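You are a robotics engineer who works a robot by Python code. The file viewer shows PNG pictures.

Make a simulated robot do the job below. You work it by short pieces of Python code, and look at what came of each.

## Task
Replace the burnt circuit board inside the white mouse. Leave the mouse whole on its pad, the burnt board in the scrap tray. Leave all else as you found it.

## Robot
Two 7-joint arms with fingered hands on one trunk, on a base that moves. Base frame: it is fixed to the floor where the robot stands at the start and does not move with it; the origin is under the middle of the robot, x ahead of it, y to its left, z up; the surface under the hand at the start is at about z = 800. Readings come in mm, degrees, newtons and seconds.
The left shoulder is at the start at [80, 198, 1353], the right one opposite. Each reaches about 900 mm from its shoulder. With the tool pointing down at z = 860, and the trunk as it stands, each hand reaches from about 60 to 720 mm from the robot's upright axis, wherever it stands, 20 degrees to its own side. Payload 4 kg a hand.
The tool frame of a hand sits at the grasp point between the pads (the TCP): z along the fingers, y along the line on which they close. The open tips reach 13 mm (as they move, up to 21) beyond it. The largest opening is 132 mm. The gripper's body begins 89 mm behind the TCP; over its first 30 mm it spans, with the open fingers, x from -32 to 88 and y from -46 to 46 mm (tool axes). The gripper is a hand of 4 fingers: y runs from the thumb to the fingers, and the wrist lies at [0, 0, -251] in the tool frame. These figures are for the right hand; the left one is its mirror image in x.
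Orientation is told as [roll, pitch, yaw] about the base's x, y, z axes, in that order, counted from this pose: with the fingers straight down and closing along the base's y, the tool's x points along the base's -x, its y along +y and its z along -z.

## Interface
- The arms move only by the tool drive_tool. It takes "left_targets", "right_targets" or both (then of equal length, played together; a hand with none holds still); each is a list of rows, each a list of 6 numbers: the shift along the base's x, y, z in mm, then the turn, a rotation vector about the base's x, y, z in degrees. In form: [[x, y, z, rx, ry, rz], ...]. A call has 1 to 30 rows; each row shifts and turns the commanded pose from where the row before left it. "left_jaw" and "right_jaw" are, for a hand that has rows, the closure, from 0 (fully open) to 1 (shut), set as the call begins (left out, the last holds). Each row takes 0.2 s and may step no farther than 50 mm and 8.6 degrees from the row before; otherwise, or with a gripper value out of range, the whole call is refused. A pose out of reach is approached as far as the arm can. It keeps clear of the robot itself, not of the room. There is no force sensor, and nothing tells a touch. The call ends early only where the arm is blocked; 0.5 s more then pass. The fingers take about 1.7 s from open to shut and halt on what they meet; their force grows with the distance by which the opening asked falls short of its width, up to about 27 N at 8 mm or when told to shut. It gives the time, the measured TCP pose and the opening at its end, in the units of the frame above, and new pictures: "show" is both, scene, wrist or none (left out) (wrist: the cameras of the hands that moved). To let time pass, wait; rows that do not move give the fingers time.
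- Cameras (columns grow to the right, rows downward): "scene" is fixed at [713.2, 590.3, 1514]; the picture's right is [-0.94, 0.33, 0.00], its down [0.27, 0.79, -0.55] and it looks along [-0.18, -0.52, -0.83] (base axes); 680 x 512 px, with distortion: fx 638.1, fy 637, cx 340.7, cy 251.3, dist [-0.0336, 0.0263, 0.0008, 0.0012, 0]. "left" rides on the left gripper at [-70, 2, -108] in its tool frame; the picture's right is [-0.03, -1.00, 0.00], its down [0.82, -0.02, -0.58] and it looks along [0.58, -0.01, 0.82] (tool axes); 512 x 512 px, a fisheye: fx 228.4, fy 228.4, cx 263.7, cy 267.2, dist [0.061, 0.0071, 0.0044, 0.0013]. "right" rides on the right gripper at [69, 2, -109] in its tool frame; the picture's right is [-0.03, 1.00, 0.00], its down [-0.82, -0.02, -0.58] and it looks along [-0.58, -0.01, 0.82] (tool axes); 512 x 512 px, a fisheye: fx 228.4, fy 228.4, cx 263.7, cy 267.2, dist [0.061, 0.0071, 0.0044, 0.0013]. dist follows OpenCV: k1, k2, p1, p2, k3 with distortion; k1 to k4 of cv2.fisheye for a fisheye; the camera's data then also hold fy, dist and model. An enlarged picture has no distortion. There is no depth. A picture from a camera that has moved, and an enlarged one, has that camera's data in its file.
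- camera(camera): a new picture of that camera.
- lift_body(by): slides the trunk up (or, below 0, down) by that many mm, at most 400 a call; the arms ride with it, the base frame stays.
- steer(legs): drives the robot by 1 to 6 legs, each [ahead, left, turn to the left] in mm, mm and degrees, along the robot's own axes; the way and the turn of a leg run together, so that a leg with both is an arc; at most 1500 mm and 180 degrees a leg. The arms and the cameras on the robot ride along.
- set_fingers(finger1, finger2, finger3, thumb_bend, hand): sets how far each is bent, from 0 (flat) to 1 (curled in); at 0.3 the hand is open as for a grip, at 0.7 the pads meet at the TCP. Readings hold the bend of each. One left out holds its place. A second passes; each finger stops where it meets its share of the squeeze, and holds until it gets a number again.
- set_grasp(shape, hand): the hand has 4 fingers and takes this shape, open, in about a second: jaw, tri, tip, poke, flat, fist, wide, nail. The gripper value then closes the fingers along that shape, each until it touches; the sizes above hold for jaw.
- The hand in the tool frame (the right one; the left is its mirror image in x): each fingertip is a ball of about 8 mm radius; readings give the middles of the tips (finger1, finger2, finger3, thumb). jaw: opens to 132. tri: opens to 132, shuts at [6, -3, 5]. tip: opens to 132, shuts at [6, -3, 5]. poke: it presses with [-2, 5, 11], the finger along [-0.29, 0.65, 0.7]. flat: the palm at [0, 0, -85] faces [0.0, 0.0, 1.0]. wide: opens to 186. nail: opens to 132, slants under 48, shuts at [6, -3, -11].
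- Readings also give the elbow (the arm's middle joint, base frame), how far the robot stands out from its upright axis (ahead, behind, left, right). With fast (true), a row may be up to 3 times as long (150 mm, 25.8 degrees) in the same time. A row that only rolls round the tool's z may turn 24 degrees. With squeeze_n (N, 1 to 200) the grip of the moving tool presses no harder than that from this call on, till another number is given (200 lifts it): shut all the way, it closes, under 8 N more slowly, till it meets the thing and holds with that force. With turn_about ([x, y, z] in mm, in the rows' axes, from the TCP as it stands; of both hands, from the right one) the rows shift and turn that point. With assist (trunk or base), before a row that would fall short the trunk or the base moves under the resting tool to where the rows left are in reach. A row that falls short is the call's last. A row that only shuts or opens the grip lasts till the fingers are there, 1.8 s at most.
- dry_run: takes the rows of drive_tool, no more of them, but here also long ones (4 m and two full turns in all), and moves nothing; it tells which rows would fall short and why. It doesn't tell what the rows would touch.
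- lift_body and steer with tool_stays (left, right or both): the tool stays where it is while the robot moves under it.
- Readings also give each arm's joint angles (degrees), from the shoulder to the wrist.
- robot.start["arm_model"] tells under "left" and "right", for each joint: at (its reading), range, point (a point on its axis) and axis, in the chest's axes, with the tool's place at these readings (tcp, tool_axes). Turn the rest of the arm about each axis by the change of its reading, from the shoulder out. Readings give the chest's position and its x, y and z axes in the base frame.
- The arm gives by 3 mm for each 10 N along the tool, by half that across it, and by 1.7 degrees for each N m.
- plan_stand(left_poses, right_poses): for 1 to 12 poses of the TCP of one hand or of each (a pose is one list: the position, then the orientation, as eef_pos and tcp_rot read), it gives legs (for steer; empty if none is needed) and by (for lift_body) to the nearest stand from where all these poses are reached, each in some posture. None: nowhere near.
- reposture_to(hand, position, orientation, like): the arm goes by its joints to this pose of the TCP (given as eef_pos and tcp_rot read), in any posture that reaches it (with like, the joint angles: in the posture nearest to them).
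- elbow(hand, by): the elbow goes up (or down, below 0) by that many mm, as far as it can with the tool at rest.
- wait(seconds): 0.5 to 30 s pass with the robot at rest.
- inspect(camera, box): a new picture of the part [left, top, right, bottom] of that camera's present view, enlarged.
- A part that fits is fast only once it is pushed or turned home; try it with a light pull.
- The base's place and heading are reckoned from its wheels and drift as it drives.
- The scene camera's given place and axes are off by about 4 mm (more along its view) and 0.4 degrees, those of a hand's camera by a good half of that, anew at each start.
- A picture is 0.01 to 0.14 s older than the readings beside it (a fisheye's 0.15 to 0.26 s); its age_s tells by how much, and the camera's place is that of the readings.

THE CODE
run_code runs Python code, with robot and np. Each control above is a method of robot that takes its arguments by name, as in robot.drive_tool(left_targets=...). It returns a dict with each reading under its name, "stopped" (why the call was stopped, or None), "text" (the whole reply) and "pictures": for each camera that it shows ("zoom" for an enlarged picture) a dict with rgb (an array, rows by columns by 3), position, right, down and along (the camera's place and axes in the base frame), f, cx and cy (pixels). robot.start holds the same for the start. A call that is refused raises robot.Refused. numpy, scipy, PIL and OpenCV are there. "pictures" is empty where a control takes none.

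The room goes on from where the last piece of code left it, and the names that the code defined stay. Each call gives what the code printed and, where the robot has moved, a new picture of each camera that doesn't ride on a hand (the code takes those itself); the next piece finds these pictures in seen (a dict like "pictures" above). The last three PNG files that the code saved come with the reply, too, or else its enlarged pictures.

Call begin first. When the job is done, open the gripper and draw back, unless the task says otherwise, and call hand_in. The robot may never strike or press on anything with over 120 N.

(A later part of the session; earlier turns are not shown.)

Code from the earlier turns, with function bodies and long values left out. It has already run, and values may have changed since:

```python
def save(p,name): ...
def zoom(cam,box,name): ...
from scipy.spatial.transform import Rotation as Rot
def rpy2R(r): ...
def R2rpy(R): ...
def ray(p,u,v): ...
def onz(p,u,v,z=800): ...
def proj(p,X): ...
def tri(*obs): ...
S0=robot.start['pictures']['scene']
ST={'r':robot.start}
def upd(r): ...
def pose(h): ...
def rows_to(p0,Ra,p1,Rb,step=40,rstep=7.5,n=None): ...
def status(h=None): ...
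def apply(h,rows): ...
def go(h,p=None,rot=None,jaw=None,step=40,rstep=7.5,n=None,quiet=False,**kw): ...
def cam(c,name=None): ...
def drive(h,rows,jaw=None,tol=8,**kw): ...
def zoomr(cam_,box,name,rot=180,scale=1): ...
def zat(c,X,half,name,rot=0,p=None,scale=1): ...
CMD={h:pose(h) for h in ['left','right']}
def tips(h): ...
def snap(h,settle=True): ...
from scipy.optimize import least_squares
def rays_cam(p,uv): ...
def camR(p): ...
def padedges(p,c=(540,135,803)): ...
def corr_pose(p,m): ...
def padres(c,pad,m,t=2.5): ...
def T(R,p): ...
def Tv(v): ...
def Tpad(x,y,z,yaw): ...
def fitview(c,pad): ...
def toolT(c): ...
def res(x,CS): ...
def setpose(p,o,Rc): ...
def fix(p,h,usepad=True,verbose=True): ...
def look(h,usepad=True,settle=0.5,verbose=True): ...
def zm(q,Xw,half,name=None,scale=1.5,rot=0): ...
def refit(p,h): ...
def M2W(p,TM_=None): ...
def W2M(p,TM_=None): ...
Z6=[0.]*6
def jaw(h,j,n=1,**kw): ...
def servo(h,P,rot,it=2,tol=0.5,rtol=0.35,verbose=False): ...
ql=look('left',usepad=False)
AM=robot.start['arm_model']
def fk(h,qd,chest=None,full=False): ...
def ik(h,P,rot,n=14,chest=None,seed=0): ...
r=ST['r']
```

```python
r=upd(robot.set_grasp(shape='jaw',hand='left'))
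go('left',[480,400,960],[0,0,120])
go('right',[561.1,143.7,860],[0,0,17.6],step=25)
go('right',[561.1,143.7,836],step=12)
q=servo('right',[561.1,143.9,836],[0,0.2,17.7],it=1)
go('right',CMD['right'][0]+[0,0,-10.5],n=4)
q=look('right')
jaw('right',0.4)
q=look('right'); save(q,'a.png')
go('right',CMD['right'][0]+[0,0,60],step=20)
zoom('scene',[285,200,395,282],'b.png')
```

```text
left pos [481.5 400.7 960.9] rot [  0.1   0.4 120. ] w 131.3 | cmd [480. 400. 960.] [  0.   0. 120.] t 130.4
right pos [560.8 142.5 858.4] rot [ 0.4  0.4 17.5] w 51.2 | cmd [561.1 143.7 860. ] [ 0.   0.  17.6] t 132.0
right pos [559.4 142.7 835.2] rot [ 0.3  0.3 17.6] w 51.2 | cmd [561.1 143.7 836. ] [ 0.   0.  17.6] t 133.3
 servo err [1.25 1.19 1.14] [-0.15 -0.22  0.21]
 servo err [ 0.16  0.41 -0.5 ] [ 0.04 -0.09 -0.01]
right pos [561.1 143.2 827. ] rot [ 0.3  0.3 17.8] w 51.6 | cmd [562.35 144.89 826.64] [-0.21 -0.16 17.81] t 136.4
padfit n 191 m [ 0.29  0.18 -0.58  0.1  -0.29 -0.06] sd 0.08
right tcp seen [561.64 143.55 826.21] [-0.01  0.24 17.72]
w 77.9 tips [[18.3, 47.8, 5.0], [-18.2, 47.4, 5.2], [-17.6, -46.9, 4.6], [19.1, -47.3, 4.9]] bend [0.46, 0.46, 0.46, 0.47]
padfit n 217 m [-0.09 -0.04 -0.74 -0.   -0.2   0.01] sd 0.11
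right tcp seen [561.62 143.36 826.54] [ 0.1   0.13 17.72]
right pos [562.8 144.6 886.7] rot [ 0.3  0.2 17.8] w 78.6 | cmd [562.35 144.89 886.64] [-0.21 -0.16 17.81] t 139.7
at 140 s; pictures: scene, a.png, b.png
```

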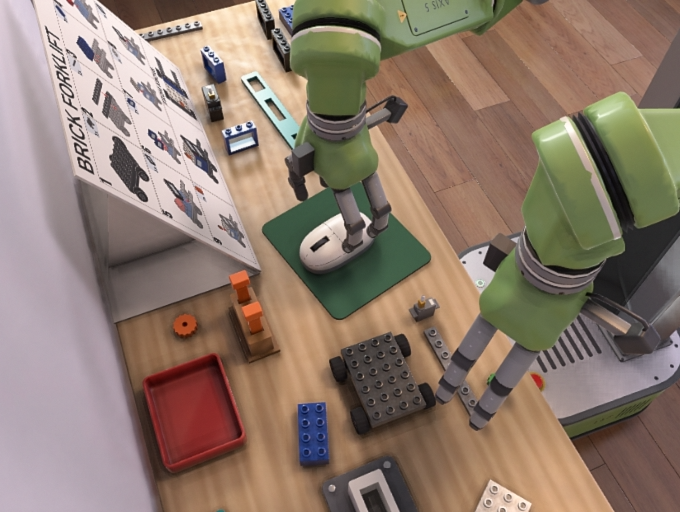

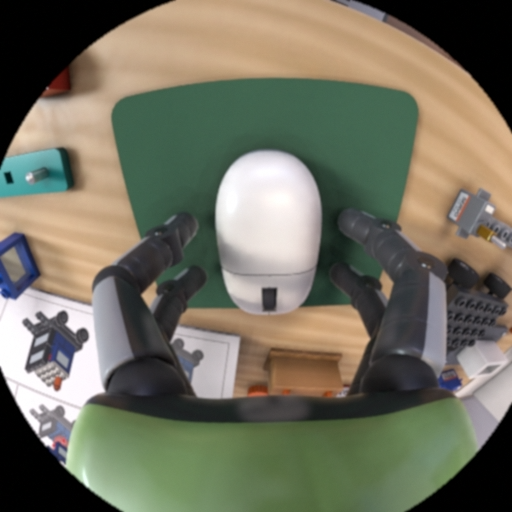

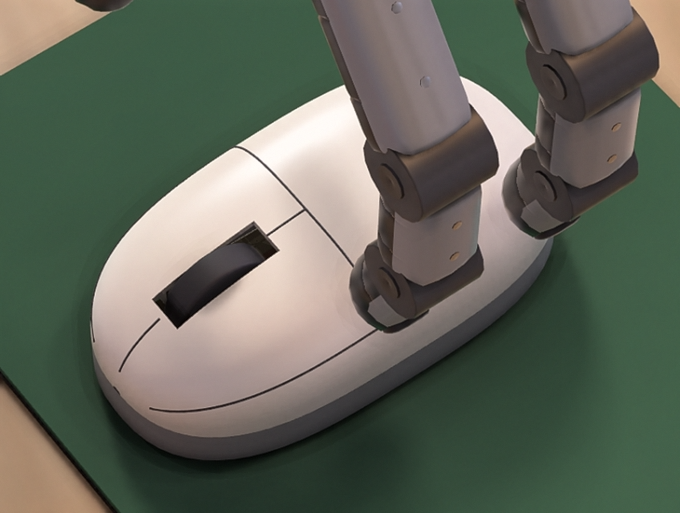

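```python
TM=Tpad(561.8,144.0,813,17.6)
print('servo at',onz(S0,424,308,820)+[0,4,0])
RB=rpy2R([0,-45,17.6])
def tcp_for(Xw,Rb,tp): return np.array(Xw)-Rb@np.array(tp)
tA=[18,0,5]
P1=tcp_for(M2W([-30,0,35]),RB,tA); print(P1)
go('right',P1+[0,0,25],RB,step=25)
drive('right',[Z6],jaw=0.4,squeeze_n=200)
r=upd(robot.set_fingers(finger1=0.47,thumb_bend=0.47,finger2=0.1,finger3=0.1,hand='right')); upd(robot.wait(seconds=1)); print(ST['r']['right_fingertips'],ST['r']['right_bend'])
go('right',tcp_for(M2W([-30,0,12]),RB,tA),step=15)
q=servo('right',tcp_for(M2W([-30,0,12]),RB,tA),RB,it=1,verbose=True); save(q,'a.png'); print(ST['r']['right_joint angles'])
zoom('scene',[270,150,470,310],'b.png')
```

```text
servo at [492.62 271.16 820.  ]
[541.97 137.71 864.26]
right pos [541.3 135.4 890.7] rot [  0.  -44.8  17.8] w 78.6 | cmd [541.97 137.71 889.26] [  0.  -45.   17.6] t 141.5
[[18.5, 45.8, 4.6], [-17.9, 93.5, -3.7], [-17.5, -93.6, -5.3], [19.0, -42.1, 3.7]] [0.47, 0.1, 0.1, 0.42]
right pos [540.9 136.4 842.2] rot [  0.  -44.7  17.8] w 72.5 | cmd [541.97 137.71 841.26] [  0.  -45.   17.6] t 145.3
padfit n 206 m [ 0.6  -1.5   0.07 -0.07 -0.1   0.1 ] sd 0.23
right tcp seen [541.12 135.38 840.76] [  0.05 -44.8   17.66]
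 servo err [0.85 2.33 0.5 ] [ 0.03 -0.2  -0.09]
padfit n 210 m [ 0.32 -1.48  0.1  -0.1  -0.12  0.07] sd 0.17
right tcp seen [541.52 137.81 841.35] [  0.07 -44.84  17.68]
 servo err [ 0.45 -0.1  -0.09] [ 0.   -0.17 -0.13]
[-30.4, -8.1, 6.3, 98.6, 152.1, 62.3, 88.8]
at 147 s; pictures: scene, a.png, b.png
```

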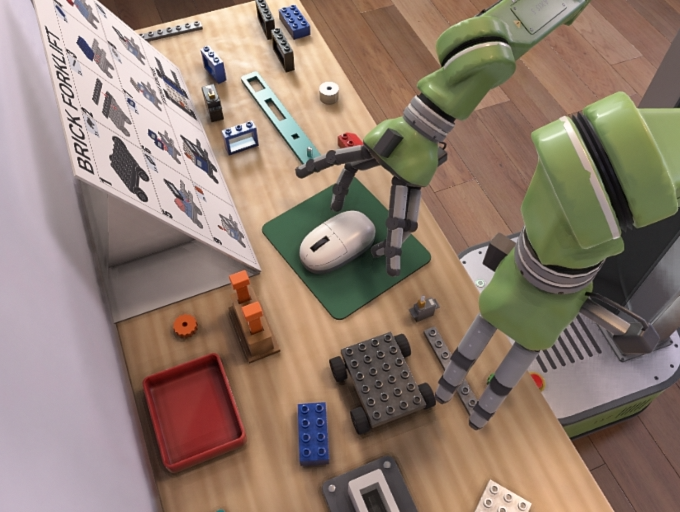

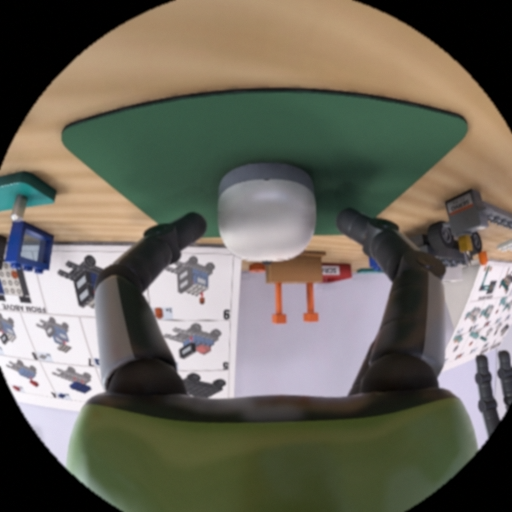

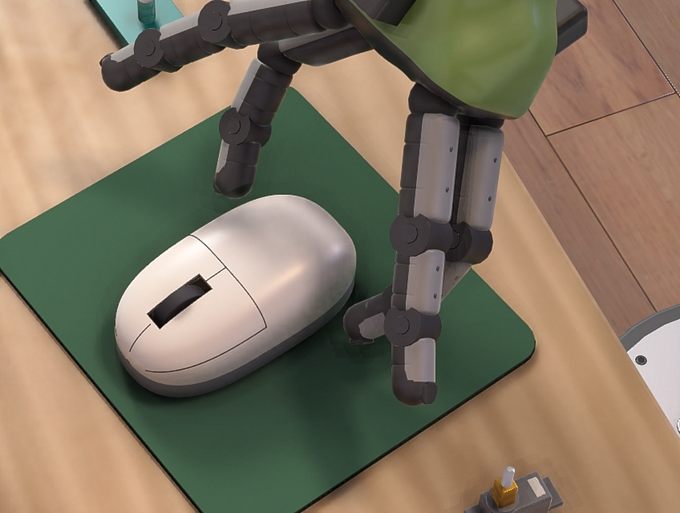

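```python
def tipM(q,h,i): return W2M((q['Tt']@np.r_[ST['r'][h+'_fingertips'][i],1])[:3])
for dz in [-8,-4,-2,-1.5,-1.5]:
    go('right',CMD['right'][0]+[0,0,dz],n=2,quiet=True)
    q=look('right',verbose=False); print(CMD['right'][0],q['Tt'][:3,3],R2rpy(q['Tt'][:3,:3]),tipM(q,'right',0),tipM(q,'right',3),ST['r']['right_fingertips'][0],ST['r']['right_fingertips'][3])
zm(q,M2W([-30,0,-3]),115,'a.png',rot=1);
```

```text
[542.82 140.04 833.77] [542.16 138.1  832.83] [ -0.04 -44.89  17.7 ] [-30.41  46.1    3.49] [-31.16 -40.5    3.4 ] [18.5, 45.8, 4.6] [19.2, -40.8, 4.1]
[542.82 140.04 829.77] [541.13 138.33 828.86] [ -0.4  -44.8   17.74] [-31.19  46.59  -0.66] [-32.26 -40.01  -0.37] [18.5, 45.8, 4.6] [19.2, -40.8, 4.1]
[542.82 140.04 827.77] [541.74 138.42 828.47] [  0.24 -45.21  17.29] [-30.46  46.62  -0.77] [-31.53 -39.98  -1.16] [18.5, 45.8, 4.6] [19.2, -40.8, 4.1]
[542.82 140.04 826.27] [541.67 138.12 828.4 ] [  0.7  -45.14  17.16] [-29.39  47.01  -0.98] [-32.06 -38.3   -0.38] [17.8, 46.4, 5.9] [18.8, -38.9, 3.0]
[542.82 140.04 824.77] [541.87 138.81 828.51] [  1.38 -44.89  16.95] [-29.33  46.12  -0.96] [-31.63 -35.14   0.7 ] [18.2, 44.8, 6.2] [18.0, -36.4, 2.1]
at 154 s; pictures: scene, a.png
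```

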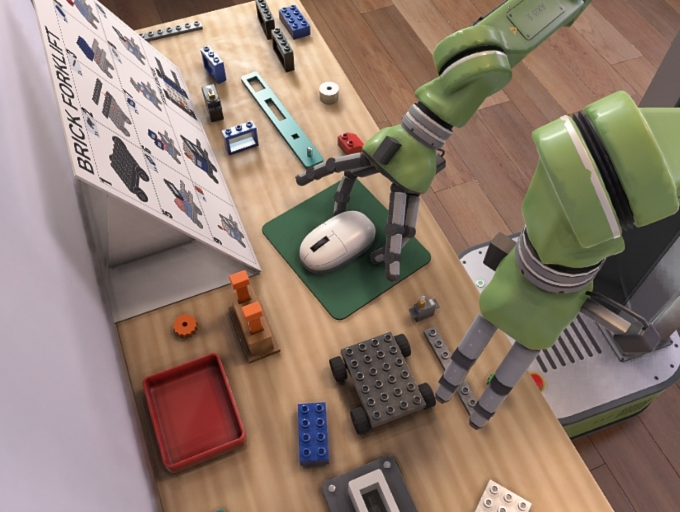

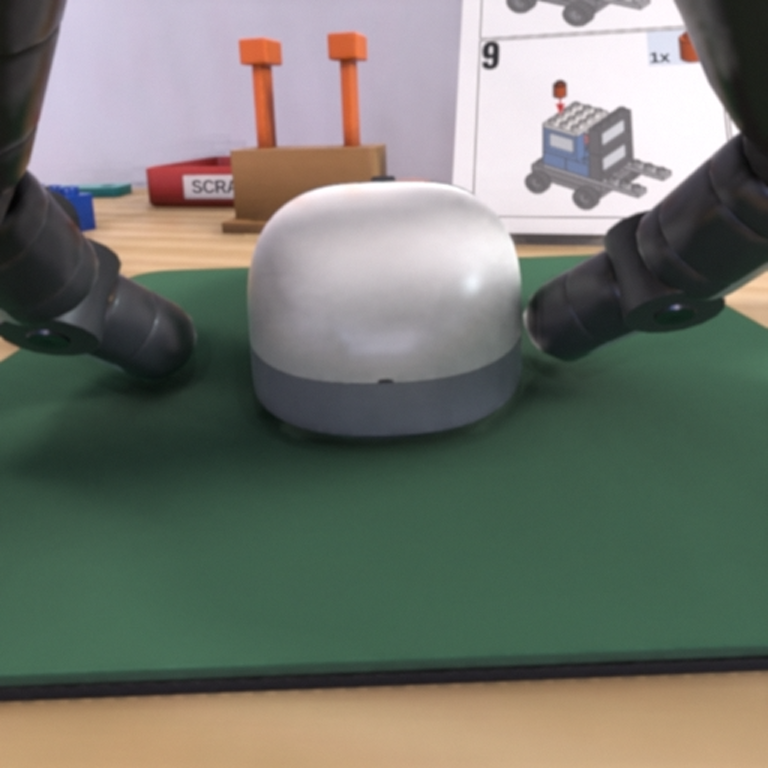

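```python
go('right',CMD['right'][0]+[0,0,4.5],n=2,quiet=True)
q=look('right',verbose=False); print(CMD['right'][0],q['Tt'][:3,3],R2rpy(q['Tt'][:3,:3]),tipM(q,'right',0),tipM(q,'right',3))
r=upd(robot.set_fingers(finger1=0.515,thumb_bend=0.49,hand='right'))
q=look('right',verbose=False); print(CMD['right'][0],q['Tt'][:3,3],R2rpy(q['Tt'][:3,:3]),tipM(q,'right',0),tipM(q,'right',3),ST['r']['right_bend'])
zm(q,M2W([-30,0,-3]),90,'a.png',rot=1)
r=upd(robot.set_fingers(finger1=0.7,thumb_bend=0.7,hand='right'))
q=look('right',verbose=False,settle=1); print(CMD['right'][0],q['Tt'][:3,3],R2rpy(q['Tt'][:3,:3]),tipM(q,'right',0),tipM(q,'right',3),ST['r']['right_bend'])
zm(q,M2W([-30,0,-3]),90,'b.png',rot=1)
zoom('scene',[285,190,415,290],'c.png')
```

```text
[542.82 140.04 829.27] [541.22 139.02 828.59] [  0.11 -44.87  17.32] [-30.67  48.03   0.19] [-32.03 -35.87   1.71]
[542.82 140.04 829.27] [541.2  138.05 828.28] [  0.43 -44.71  17.46] [-30.96  38.41  -0.31] [-32.3 -36.7   0. ] [0.52, 0.07, 0.1, 0.44]
[542.82 140.04 829.27] [541.18 136.59 830.76] [  0.17 -44.83  17.48] [-30.29  39.21  -0.94] [-27.61 -23.49  -1.37] [0.5, 0.07, 0.1, 0.39]
at 159 s; pictures: scene, a.png, b.png, c.png
```

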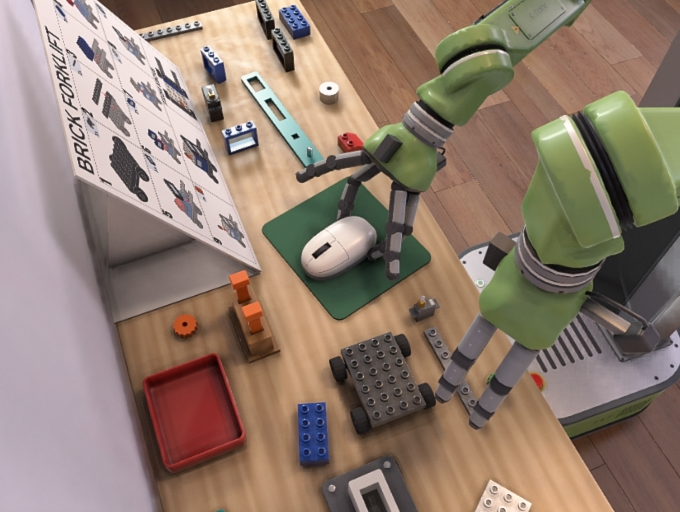

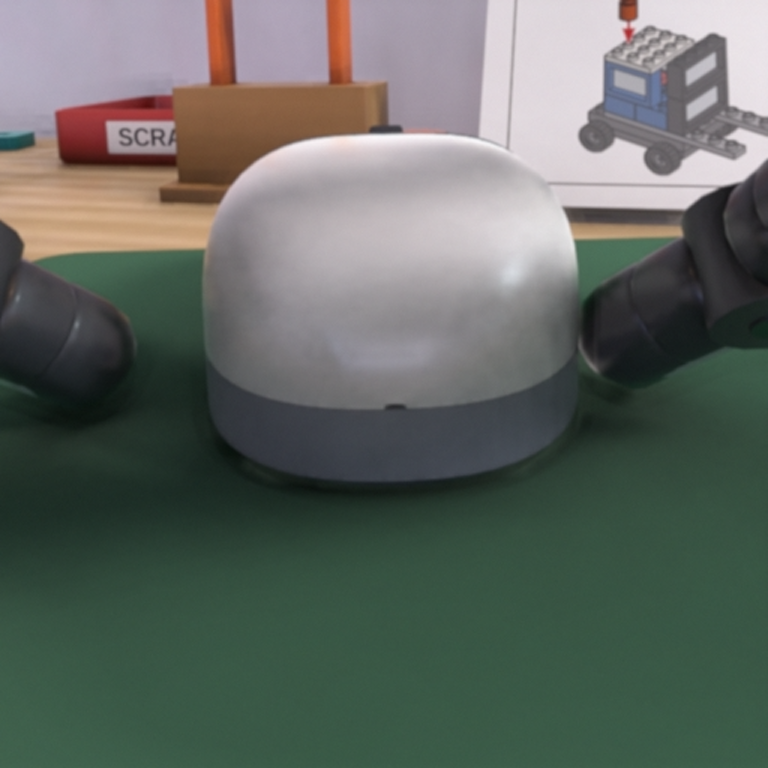

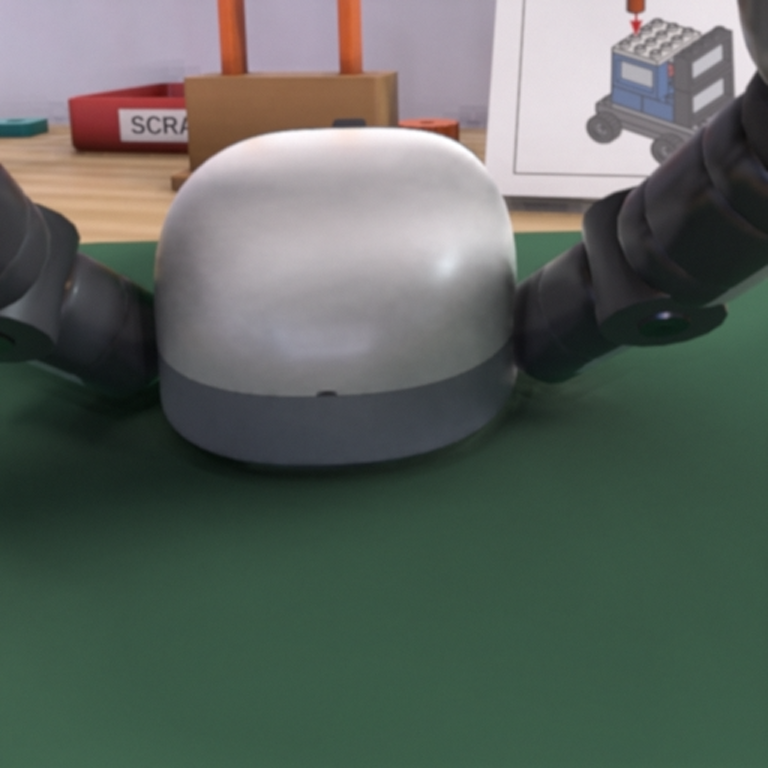

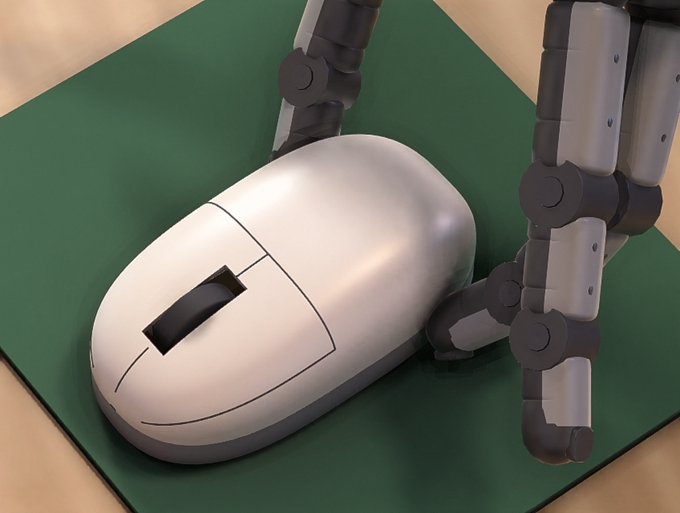

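```python
print(ST['r']['right_fingertips'])
go('left',[560,330,950],[0,0,60])
go('left',[585,200,925],[0,0,20],jaw=0.4)
go('left',[580,157,890],[0,0,20],step=20)
ql=look('left'); save(ql,'a.png'); ZL=zm(ql,M2W([0,8,15]),85,'b.png'); print(ST['r']['left_joint angles'])
```

```text
[[19.2, 40.0, 7.4], [-18.0, 94.5, -5.9], [-17.5, -93.6, -5.3], [17.5, -22.7, 9.5]]
left pos [561.8 330.8 949.2] rot [ 0.3  0.2 59.9] w 131.3 | cmd [560. 330. 950.] [ 0.  0. 60.] t 161.3
left pos [584.2 200.  925.6] rot [-0.1  0.1 19.8] w 78.2 | cmd [585. 200. 925.] [ 0.  0. 20.] t 163.7
left pos [581.3 157.7 890.3] rot [ 0.   0.2 19.8] w 78.2 | cmd [580. 157. 890.] [ 0.  0. 20.] t 164.8
padfit n 100 m [ 0.27  0.04  1.41 -0.04 -0.04  0.03] sd 0.15
left tcp seen [580.82 156.78 890.22] [-0.11  0.17 19.88]
[-18.6, 12.0, 47.8, 38.0, 138.8, 120.8, -92.8]
at 165 s; pictures: scene, a.png, b.png
```

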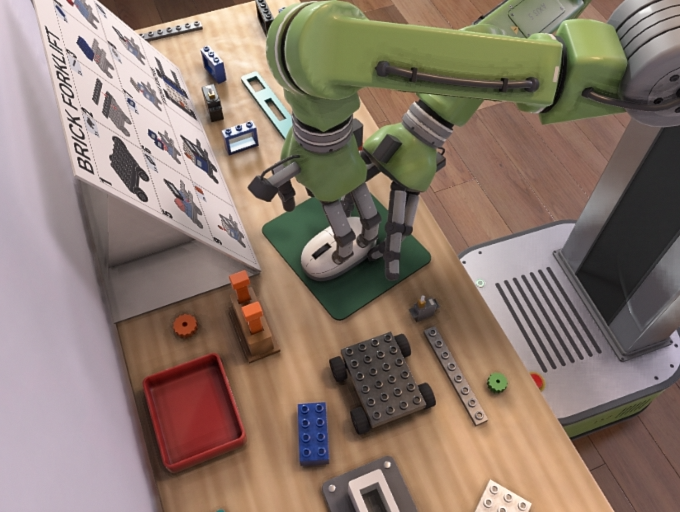

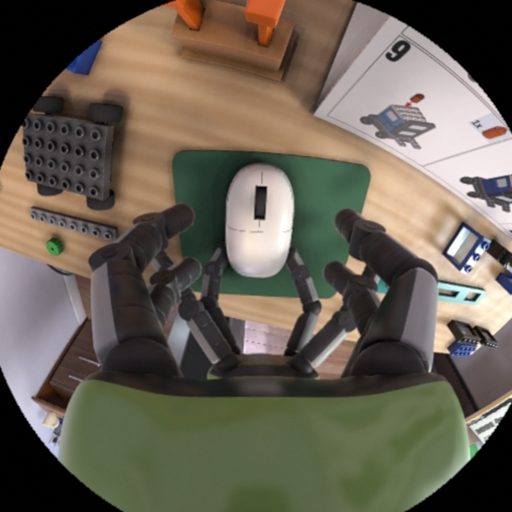

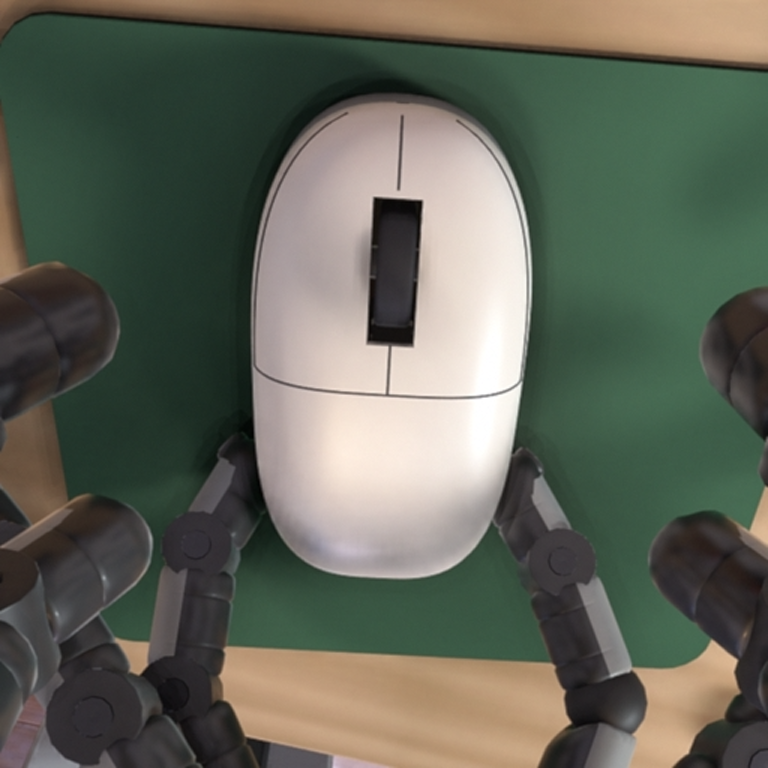

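```python
SH={'T':[3.7,0,25.6],'Lc':[3.6,27.2,15.8],'Rc':[3.6,-27.2,15.8],'rl':[13.35,4.45,24.45],'rr':[13.35,-4.45,24.45],'fl':[39.2,4.45,17.8],'fr':[39.2,-4.45,17.8]}
def fitpose(obs,model,T0,free=(0,1,5),verbose=True):
    # obs: list of (pic,name,u,v)
    def mk(x):
        v=np.zeros(6); v[list(free)]=x; return T0@Tv(v)
    def f(x):
        M=mk(x); return np.concatenate([proj(p,(M@np.r_[model[n],1])[:3])-[u,v] for p,n,u,v in obs])
    s=least_squares(f,np.zeros(len(free))); M=mk(s.x)
    if verbose: print('fit',M[:3,3],Rot.from_matrix(M[:3,:3]).as_euler('xyz',degrees=True),'res',s.fun.round(1))
    return M
ob=[(ZL,'T',388,395),(ZL,'rl',367,343),(ZL,'rr',414,346),(ZL,'fl',374,197),(ZL,'fr',423,200)]
TM=fitpose(ob,SH,TM)
print(W2M(onz(ZL,402,102,813)))
yawM=Rot.from_matrix(TM[:3,:3]).as_euler('xyz',degrees=True)[2]
go('left',M2W([13,0,45]),[0,0,yawM],step=15)
q=servo('left',M2W([13,0,45]),[0,0,yawM],it=1)
go('left',CMD['left'][0]+[0,0,-18],step=10)
q=look('left'); save(q,'a.png')
qr=look('right'); zm(qr,M2W([-10,0,15]),130,'b.png',rot=1)
zoom('scene',[265,150,445,300],'c.png');
```

```text
fit [563.65 153.3  813.  ] [ 0.    0.   18.12] res [-0.2 -0.1  0.2  2.  -0.1  1.7 -0.1 -1.6  0.3 -1.4]
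[51.73  0.16  0.  ]
left pos [577.6 156.8 857.6] rot [-0.3 -0.1 17.9] w 78.2 | cmd [576.   157.35 858.  ] [ 0.    0.   18.12] t 166.4
 servo err [-1.66  1.   -0.07] [0.15 0.18 0.22]
 servo err [ 0.33 -0.79  0.52] [ 0.   -0.32 -0.27]
left pos [575.  158.8 839.4] rot [ 0.1  0.4 18.5] w 78.2 | cmd [574.34 158.35 839.93] [ 0.2   0.12 18.34] t 168.5
padfit n 98 m [ 0.5  -0.43 -0.49 -0.   -0.14 -0.11] sd 0.13
left tcp seen [575.57 158.36 839.62] [ 0.09  0.36 18.39]
padfit n 201 m [-0.85 -0.1   0.01  0.08 -0.07  0.07] sd 0.12
right tcp seen [541.77 136.37 830.66] [  0.27 -44.87  17.58]
at 170 s; pictures: scene, a.png, b.png, c.png
```

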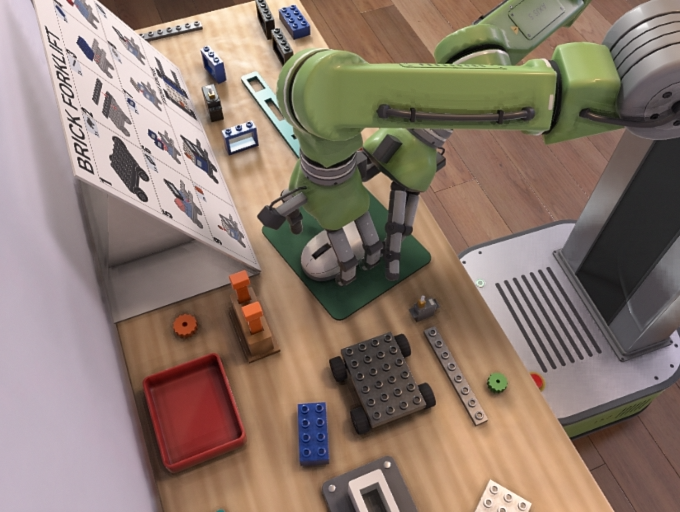

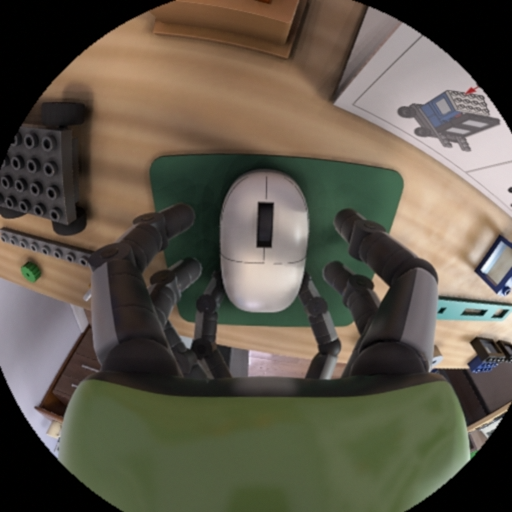

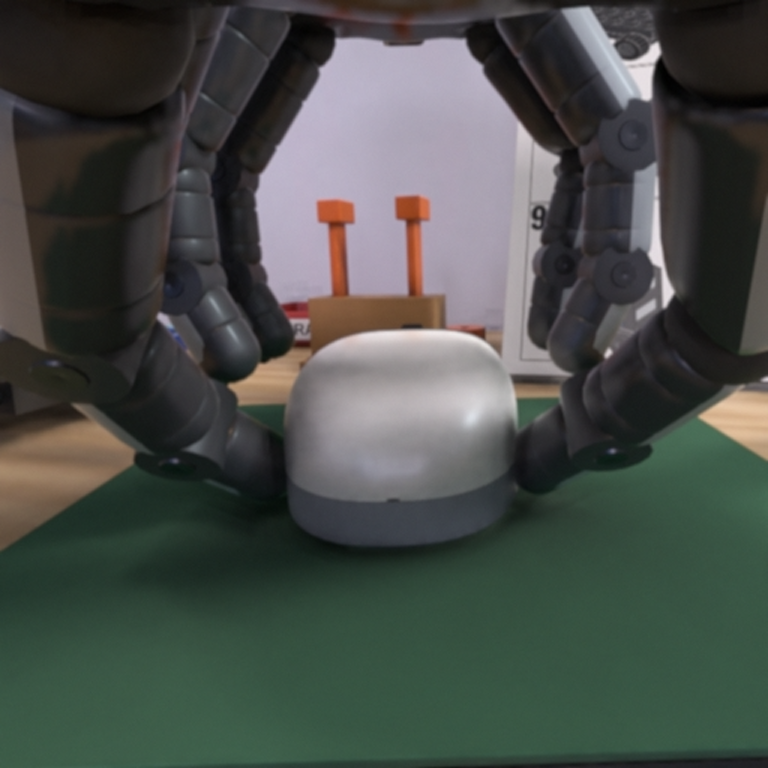

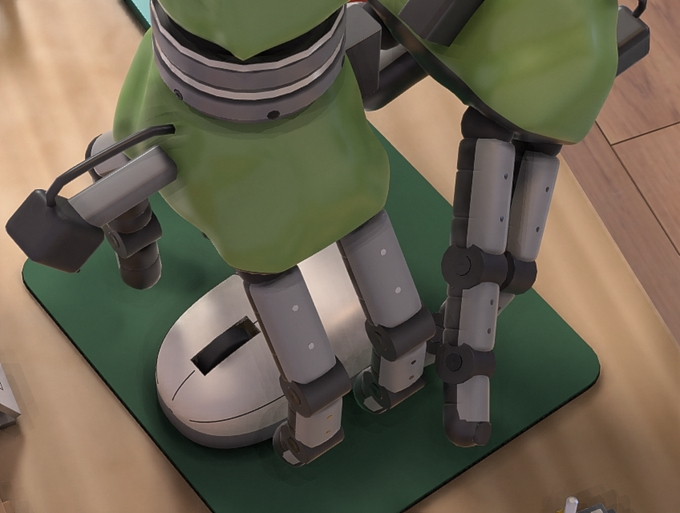

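```python
go('left',CMD['left'][0]+[0,0,-14],step=7)
q=servo('left',M2W([12.5,0,12.5]),[0,0,yawM],it=1)
jaw('left',1.0,squeeze_n=24)
q=look('left',settle=1); print(ST['r']['left_fingertips'])
ZG=zm(q,M2W([10,0,15]),100,'a.png'); QG=q
qr=look('right'); zm(qr,M2W([-10,0,10]),90,'b.png',rot=1)
go('left',CMD['left'][0]+[0,0,4],n=4)
q=look('left'); qr=look('right'); zm(qr,M2W([-10,0,10]),90,'c.png',rot=1); print(ST['r']['right_fingertips'])
```

```text
left pos [574.7 158.3 826.4] rot [-0.1  0.4 18.5] w 78.2 | cmd [574.34 158.35 825.93] [ 0.2   0.12 18.34] t 170.2
 servo err [ 0.97 -0.68  0.11] [-0.01 -0.23 -0.35]
 servo err [-0.62  0.53  0.29] [-0.32  0.28  0.24]
w 47.9 tips [[-17.5, 31.2, 4.1], [17.6, 35.1, 4.7], [18.3, -32.8, 4.5], [-19.1, -30.5, 5.1]] bend [0.56, 0.54, 0.55, 0.56]
padfit n 31 m [ 0.07 -0.04  0.05  0.02 -0.02 -0.08] sd 0.15
left tcp seen [576.38 156.93 824.94] [ 0.23 -0.43 17.92]
[[-17.5, 31.2, 4.1], [17.6, 35.1, 4.7], [18.3, -32.8, 4.5], [-19.1, -30.5, 5.1]]
padfit n 195 m [-1.02 -0.14  0.1   0.04 -0.04  0.08] sd 0.26
right tcp seen [541.89 136.1  830.67] [  0.29 -44.89  17.6 ]
left pos [576.4 157.5 830. ] rot [ 0.2 -0.5 18. ] w 47.9 | cmd [575.32 157.67 830.04] [ 0.12 -0.09 17.99] t 176.8
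padfit n 27 m [ 0.06 -0.63  0.46  0.14 -0.01 -0.03] sd 0.25
left tcp seen [574.74 157.88 828.86] [ 0.23 -0.52 17.83]
padfit n 214 m [-1.06 -0.08 -0.01  0.07 -0.04  0.09] sd 0.23
right tcp seen [541.68 136.19 830.41] [  0.55 -44.84  17.36]
[[18.1, 40.9, 8.0], [-18.0, 94.5, -5.9], [-17.5, -93.6, -5.3], [18.3, -19.6, 7.8]]
at 178 s; pictures: scene, a.png, b.png, c.png
```

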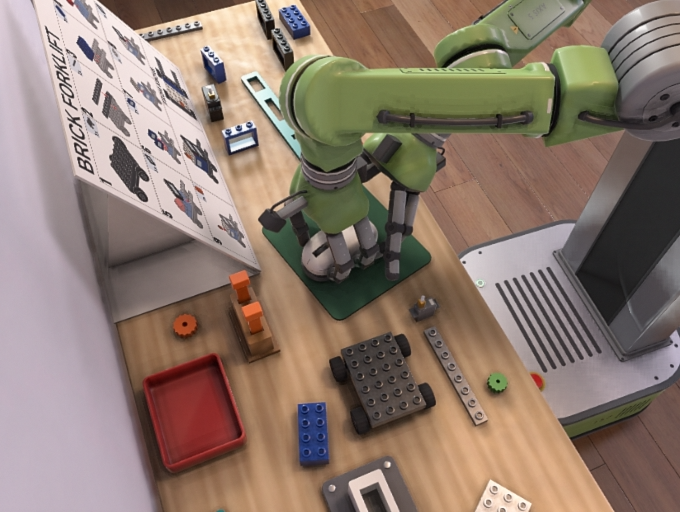

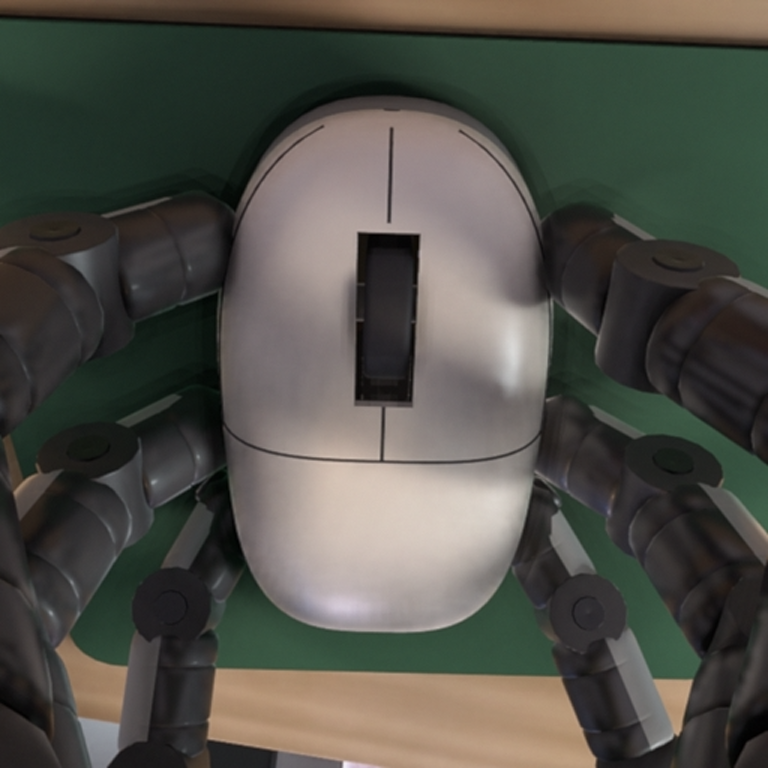

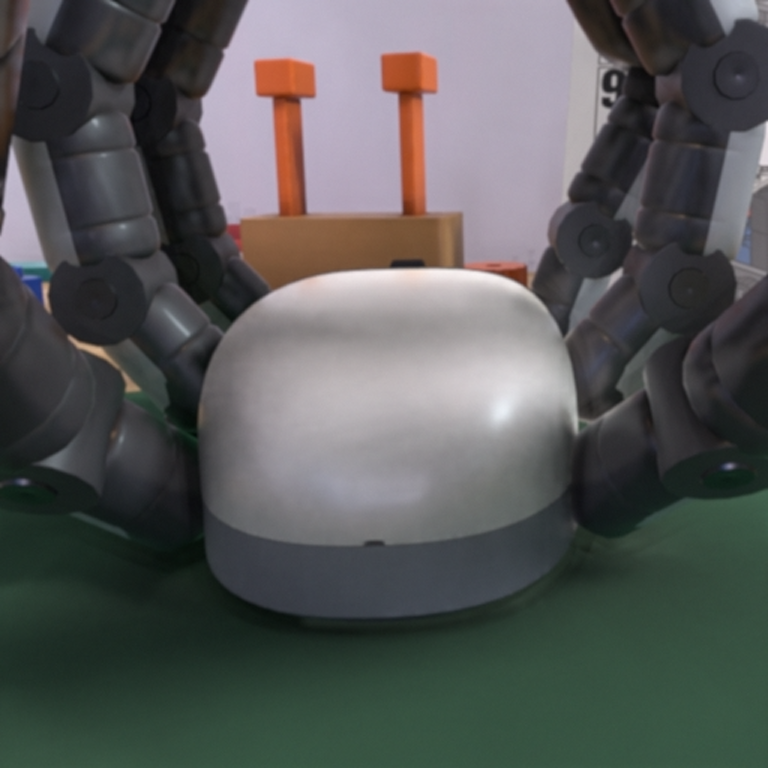

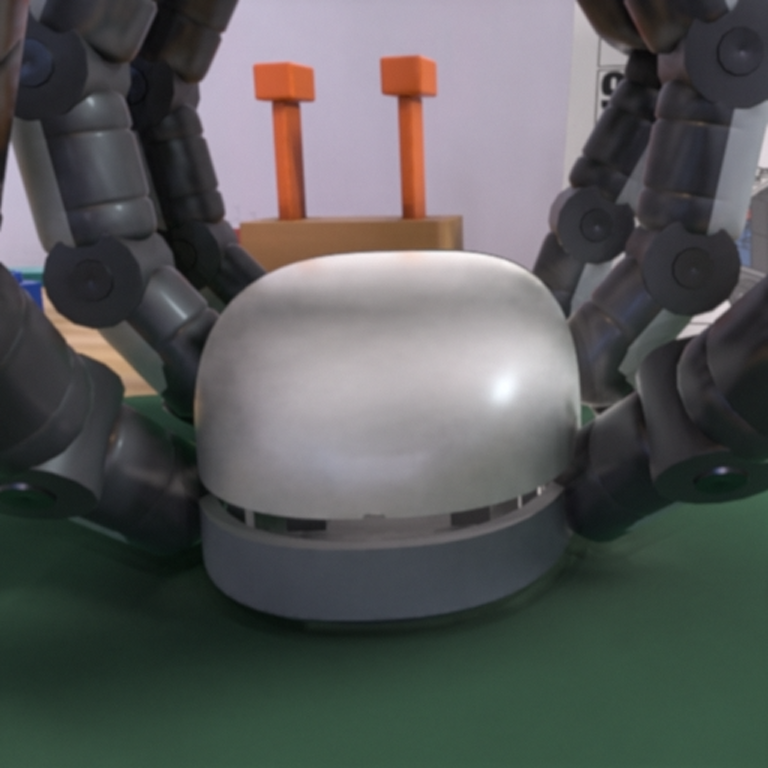

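```python
go('left',CMD['left'][0]+[0,0,6],n=6)
qr=look('right'); zm(qr,M2W([-10,0,10]),90,'a.png',rot=1)
zoom('scene',[285,200,395,290],'b.png')
q=look('left',settle=0); zm(q,M2W([10,0,15]),100,'c.png');
```

```text
left pos [575.4 157.4 835.3] rot [ 0.2 -0.4 18. ] w 47.9 | cmd [575.32 157.67 836.04] [ 0.12 -0.09 17.99] t 179.3
padfit n 208 m [-0.96 -0.07 -0.    0.08 -0.07  0.07] sd 0.21
right tcp seen [541.68 136.23 830.39] [  0.52 -44.82  17.36]
few pad pts
left tcp seen [574.98 157.84 836.11] [ 0.25 -0.42 17.8 ]
at 180 s; pictures: scene, a.png, b.png, c.png
```

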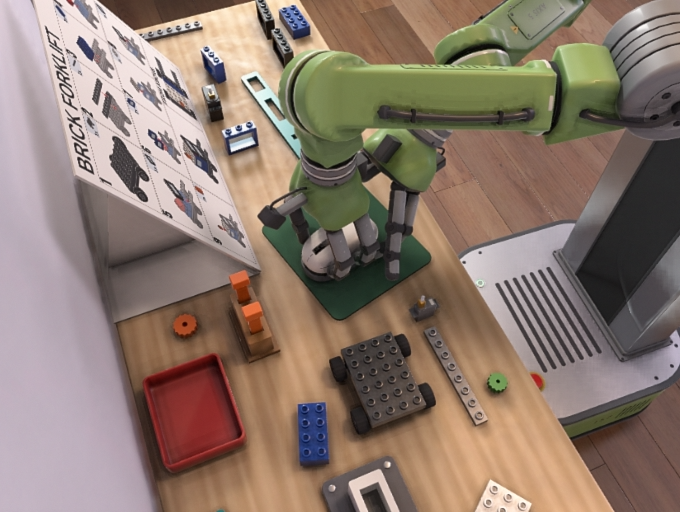

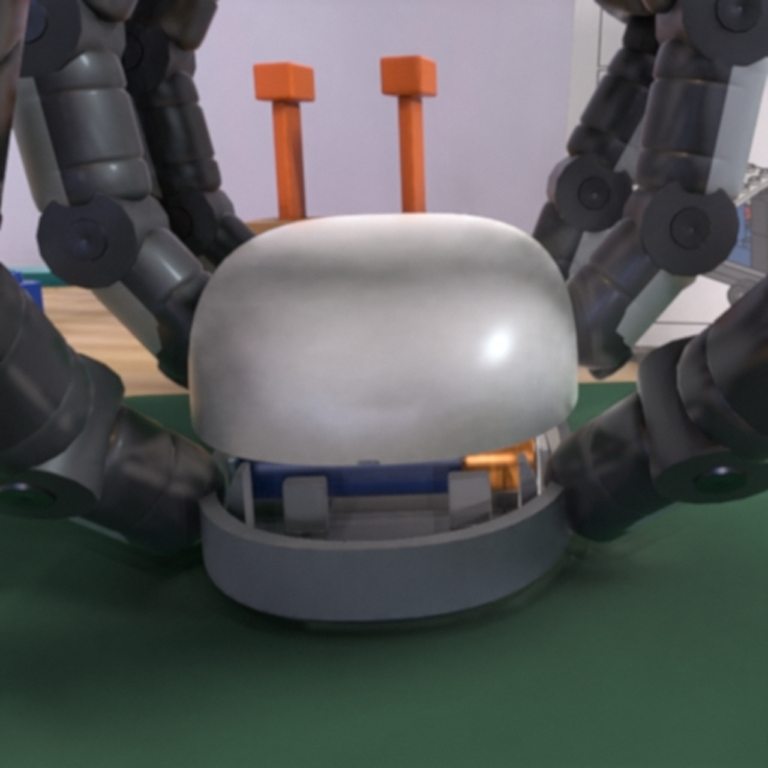

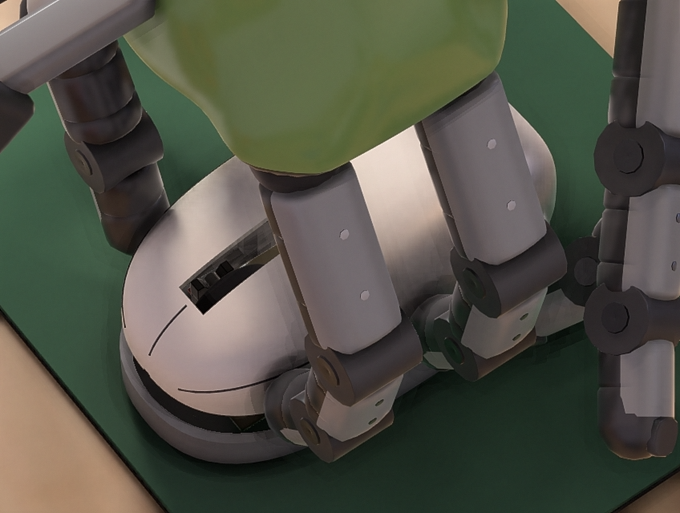

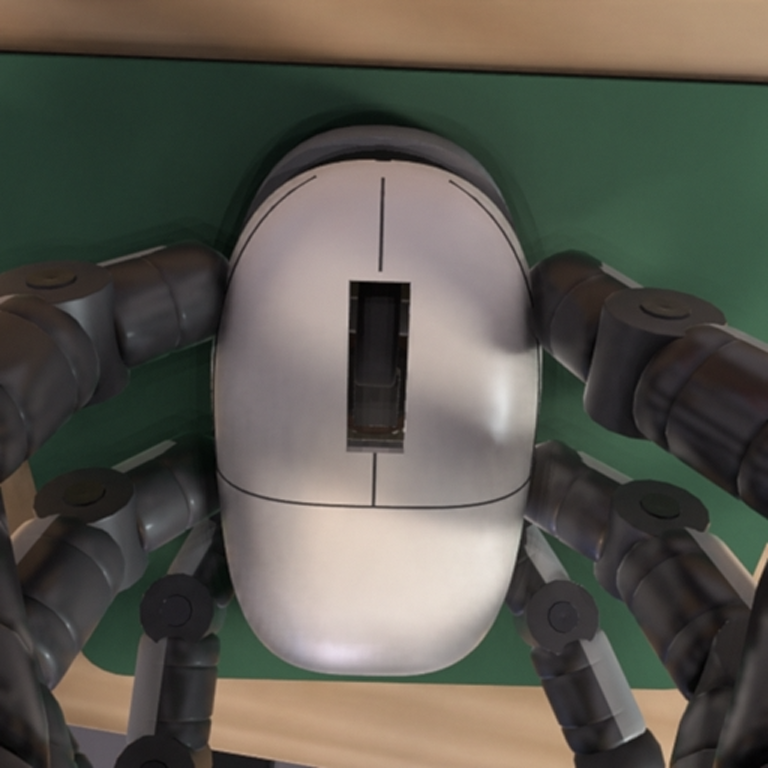

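```python
go('left',CMD['left'][0]+[0,0,15],n=6)
go('left',CMD['left'][0]+[8,2,35],n=5)
qr=look('right'); zm(qr,M2W([0,0,30]),110,'a.png',rot=1)
go('left',CMD['left'][0]+[0,40,60],step=25)
go('left',[560,380,960],step=30)
zoom('scene',[285,200,395,290],'b.png')
qr=look('right'); zm(qr,M2W([-10,0,5]),70,'c.png',rot=1);
```

```text
left pos [576.1 158.  850.9] rot [ 0.2 -0.4 18. ] w 47.9 | cmd [575.32 157.67 851.04] [ 0.12 -0.09 17.99] t 181.5
left pos [585.6 160.5 886.6] rot [ 0.1 -0.3 18. ] w 48.1 | cmd [583.32 159.67 886.04] [ 0.12 -0.09 17.99] t 183.0
padfit n 213 m [-1.04 -0.03 -0.01  0.09 -0.06  0.09] sd 0.21
right tcp seen [541.68 136.19 830.4 ] [  0.55 -44.81  17.35]
left pos [585.4 200.3 948.8] rot [ 0.  -0.2 17.9] w 48.2 | cmd [583.32 199.67 946.04] [ 0.12 -0.09 17.99] t 184.5
left pos [559.3 378.8 959.2] rot [ 0.1 -0.1 17.9] w 48.2 | cmd [560. 380. 960.] [ 0.12 -0.09 17.99] t 186.9
padfit n 214 m [-0.91 -0.09 -0.07  0.06 -0.11  0.05] sd 0.12
right tcp seen [541.63 136.59 830.41] [  0.45 -44.84  17.39]
at 187 s; pictures: scene, a.png, b.png, c.png
```

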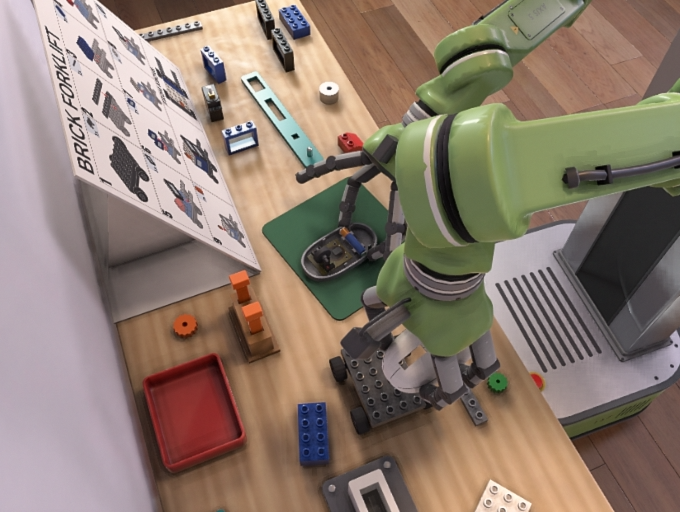

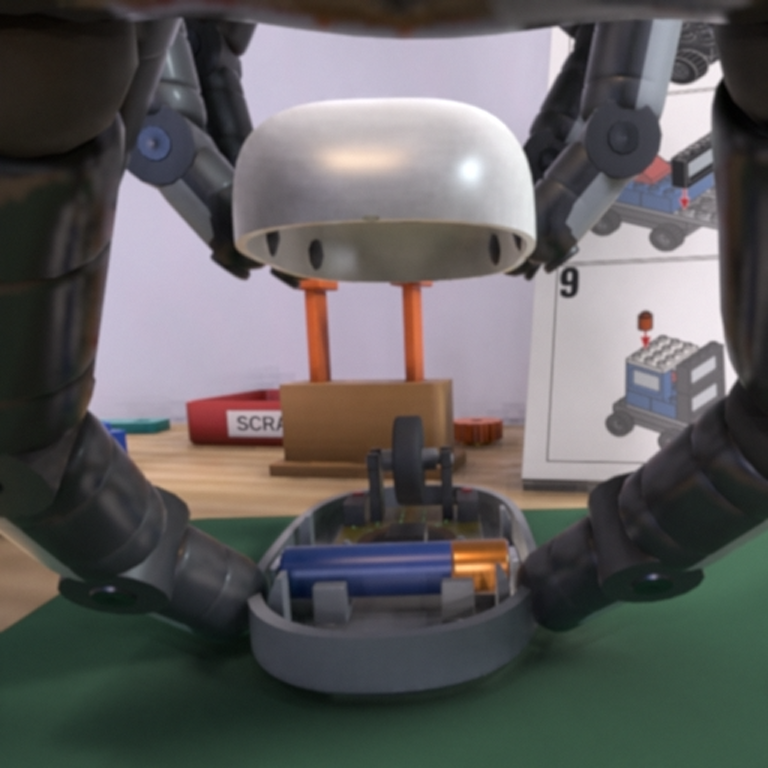

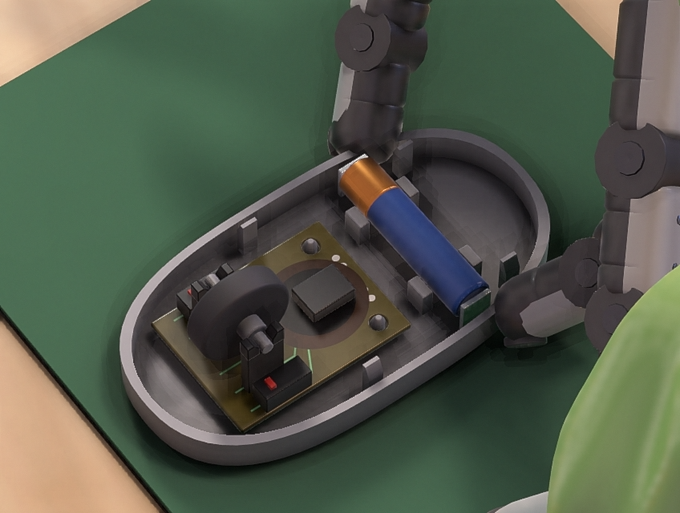

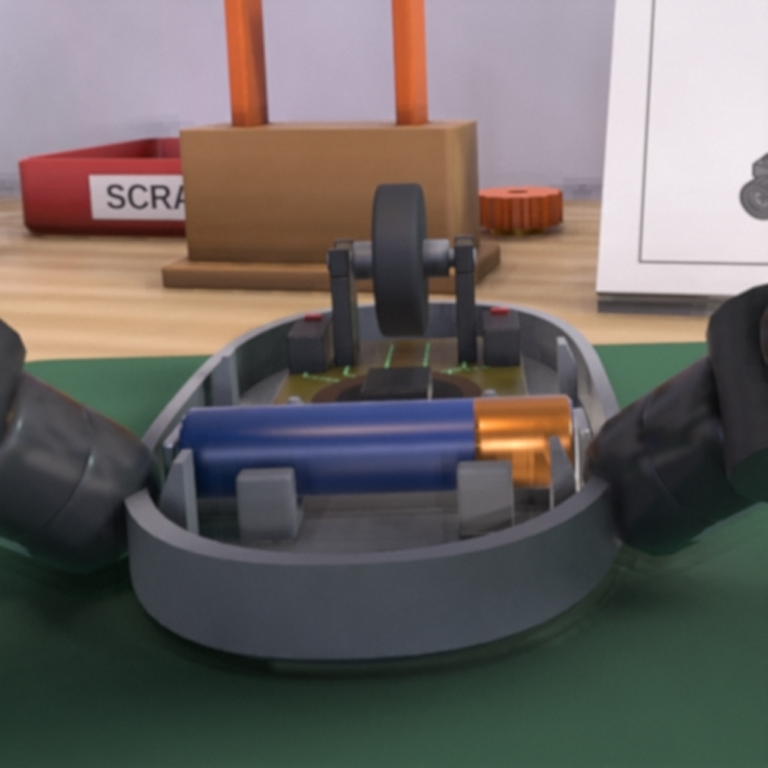

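```python
r=upd(robot.set_fingers(finger1=0.42,thumb_bend=0.42,hand='right')); upd(robot.wait(seconds=1)); print(ST['r']['right_fingertips'])
go('right',CMD['right'][0]+[0,0,30],step=10)
go('right',M2W([25,0,70]),[0,0,18],jaw=0.2,step=20)
go('right',M2W([35,0,50]),[0,15,18],step=20)
qa=look('right'); ZA=zm(qa,M2W([8,0,0]),75,'a.png',rot=1,scale=2); ZA2=zm(qa,M2W([22,0,0]),42,'b.png',rot=1,scale=2)
```

```text
[[18.1, 59.9, 6.9], [-18.0, 94.5, -5.9], [-17.5, -93.6, -5.3], [17.7, -48.1, 3.2]]
right pos [541.5 138.5 859.2] rot [  0.1 -44.8  17.7] w 93.4 | cmd [542.82 140.04 859.27] [ -0.05 -45.2   17.54] t 190.9
right pos [585.4 159.5 883.1] rot [ 0.3  0.6 18. ] w 103.6 | cmd [587.41 161.08 883.  ] [-0. -0. 18.] t 192.9
TEXT: ['right hand out of reach, approached as far as the arm can: row 3 (row 3: the arm is stretched; short by 6.0 mm and 3.0 degrees)']
right pos [595.2 163.  865.4] rot [ 0.5 12.7 18.1] w 103.6 | cmd [596.91 164.19 863.  ] [-0. 15. 18.] t 194.4
padfit n 213 m [-0.25  0.38 -1.47 -0.   -0.14 -0.08] sd 0.16
right tcp seen [595.02 161.63 866.44] [ 0.38 12.72 17.98]
at 195 s; pictures: scene, a.png, b.png
```

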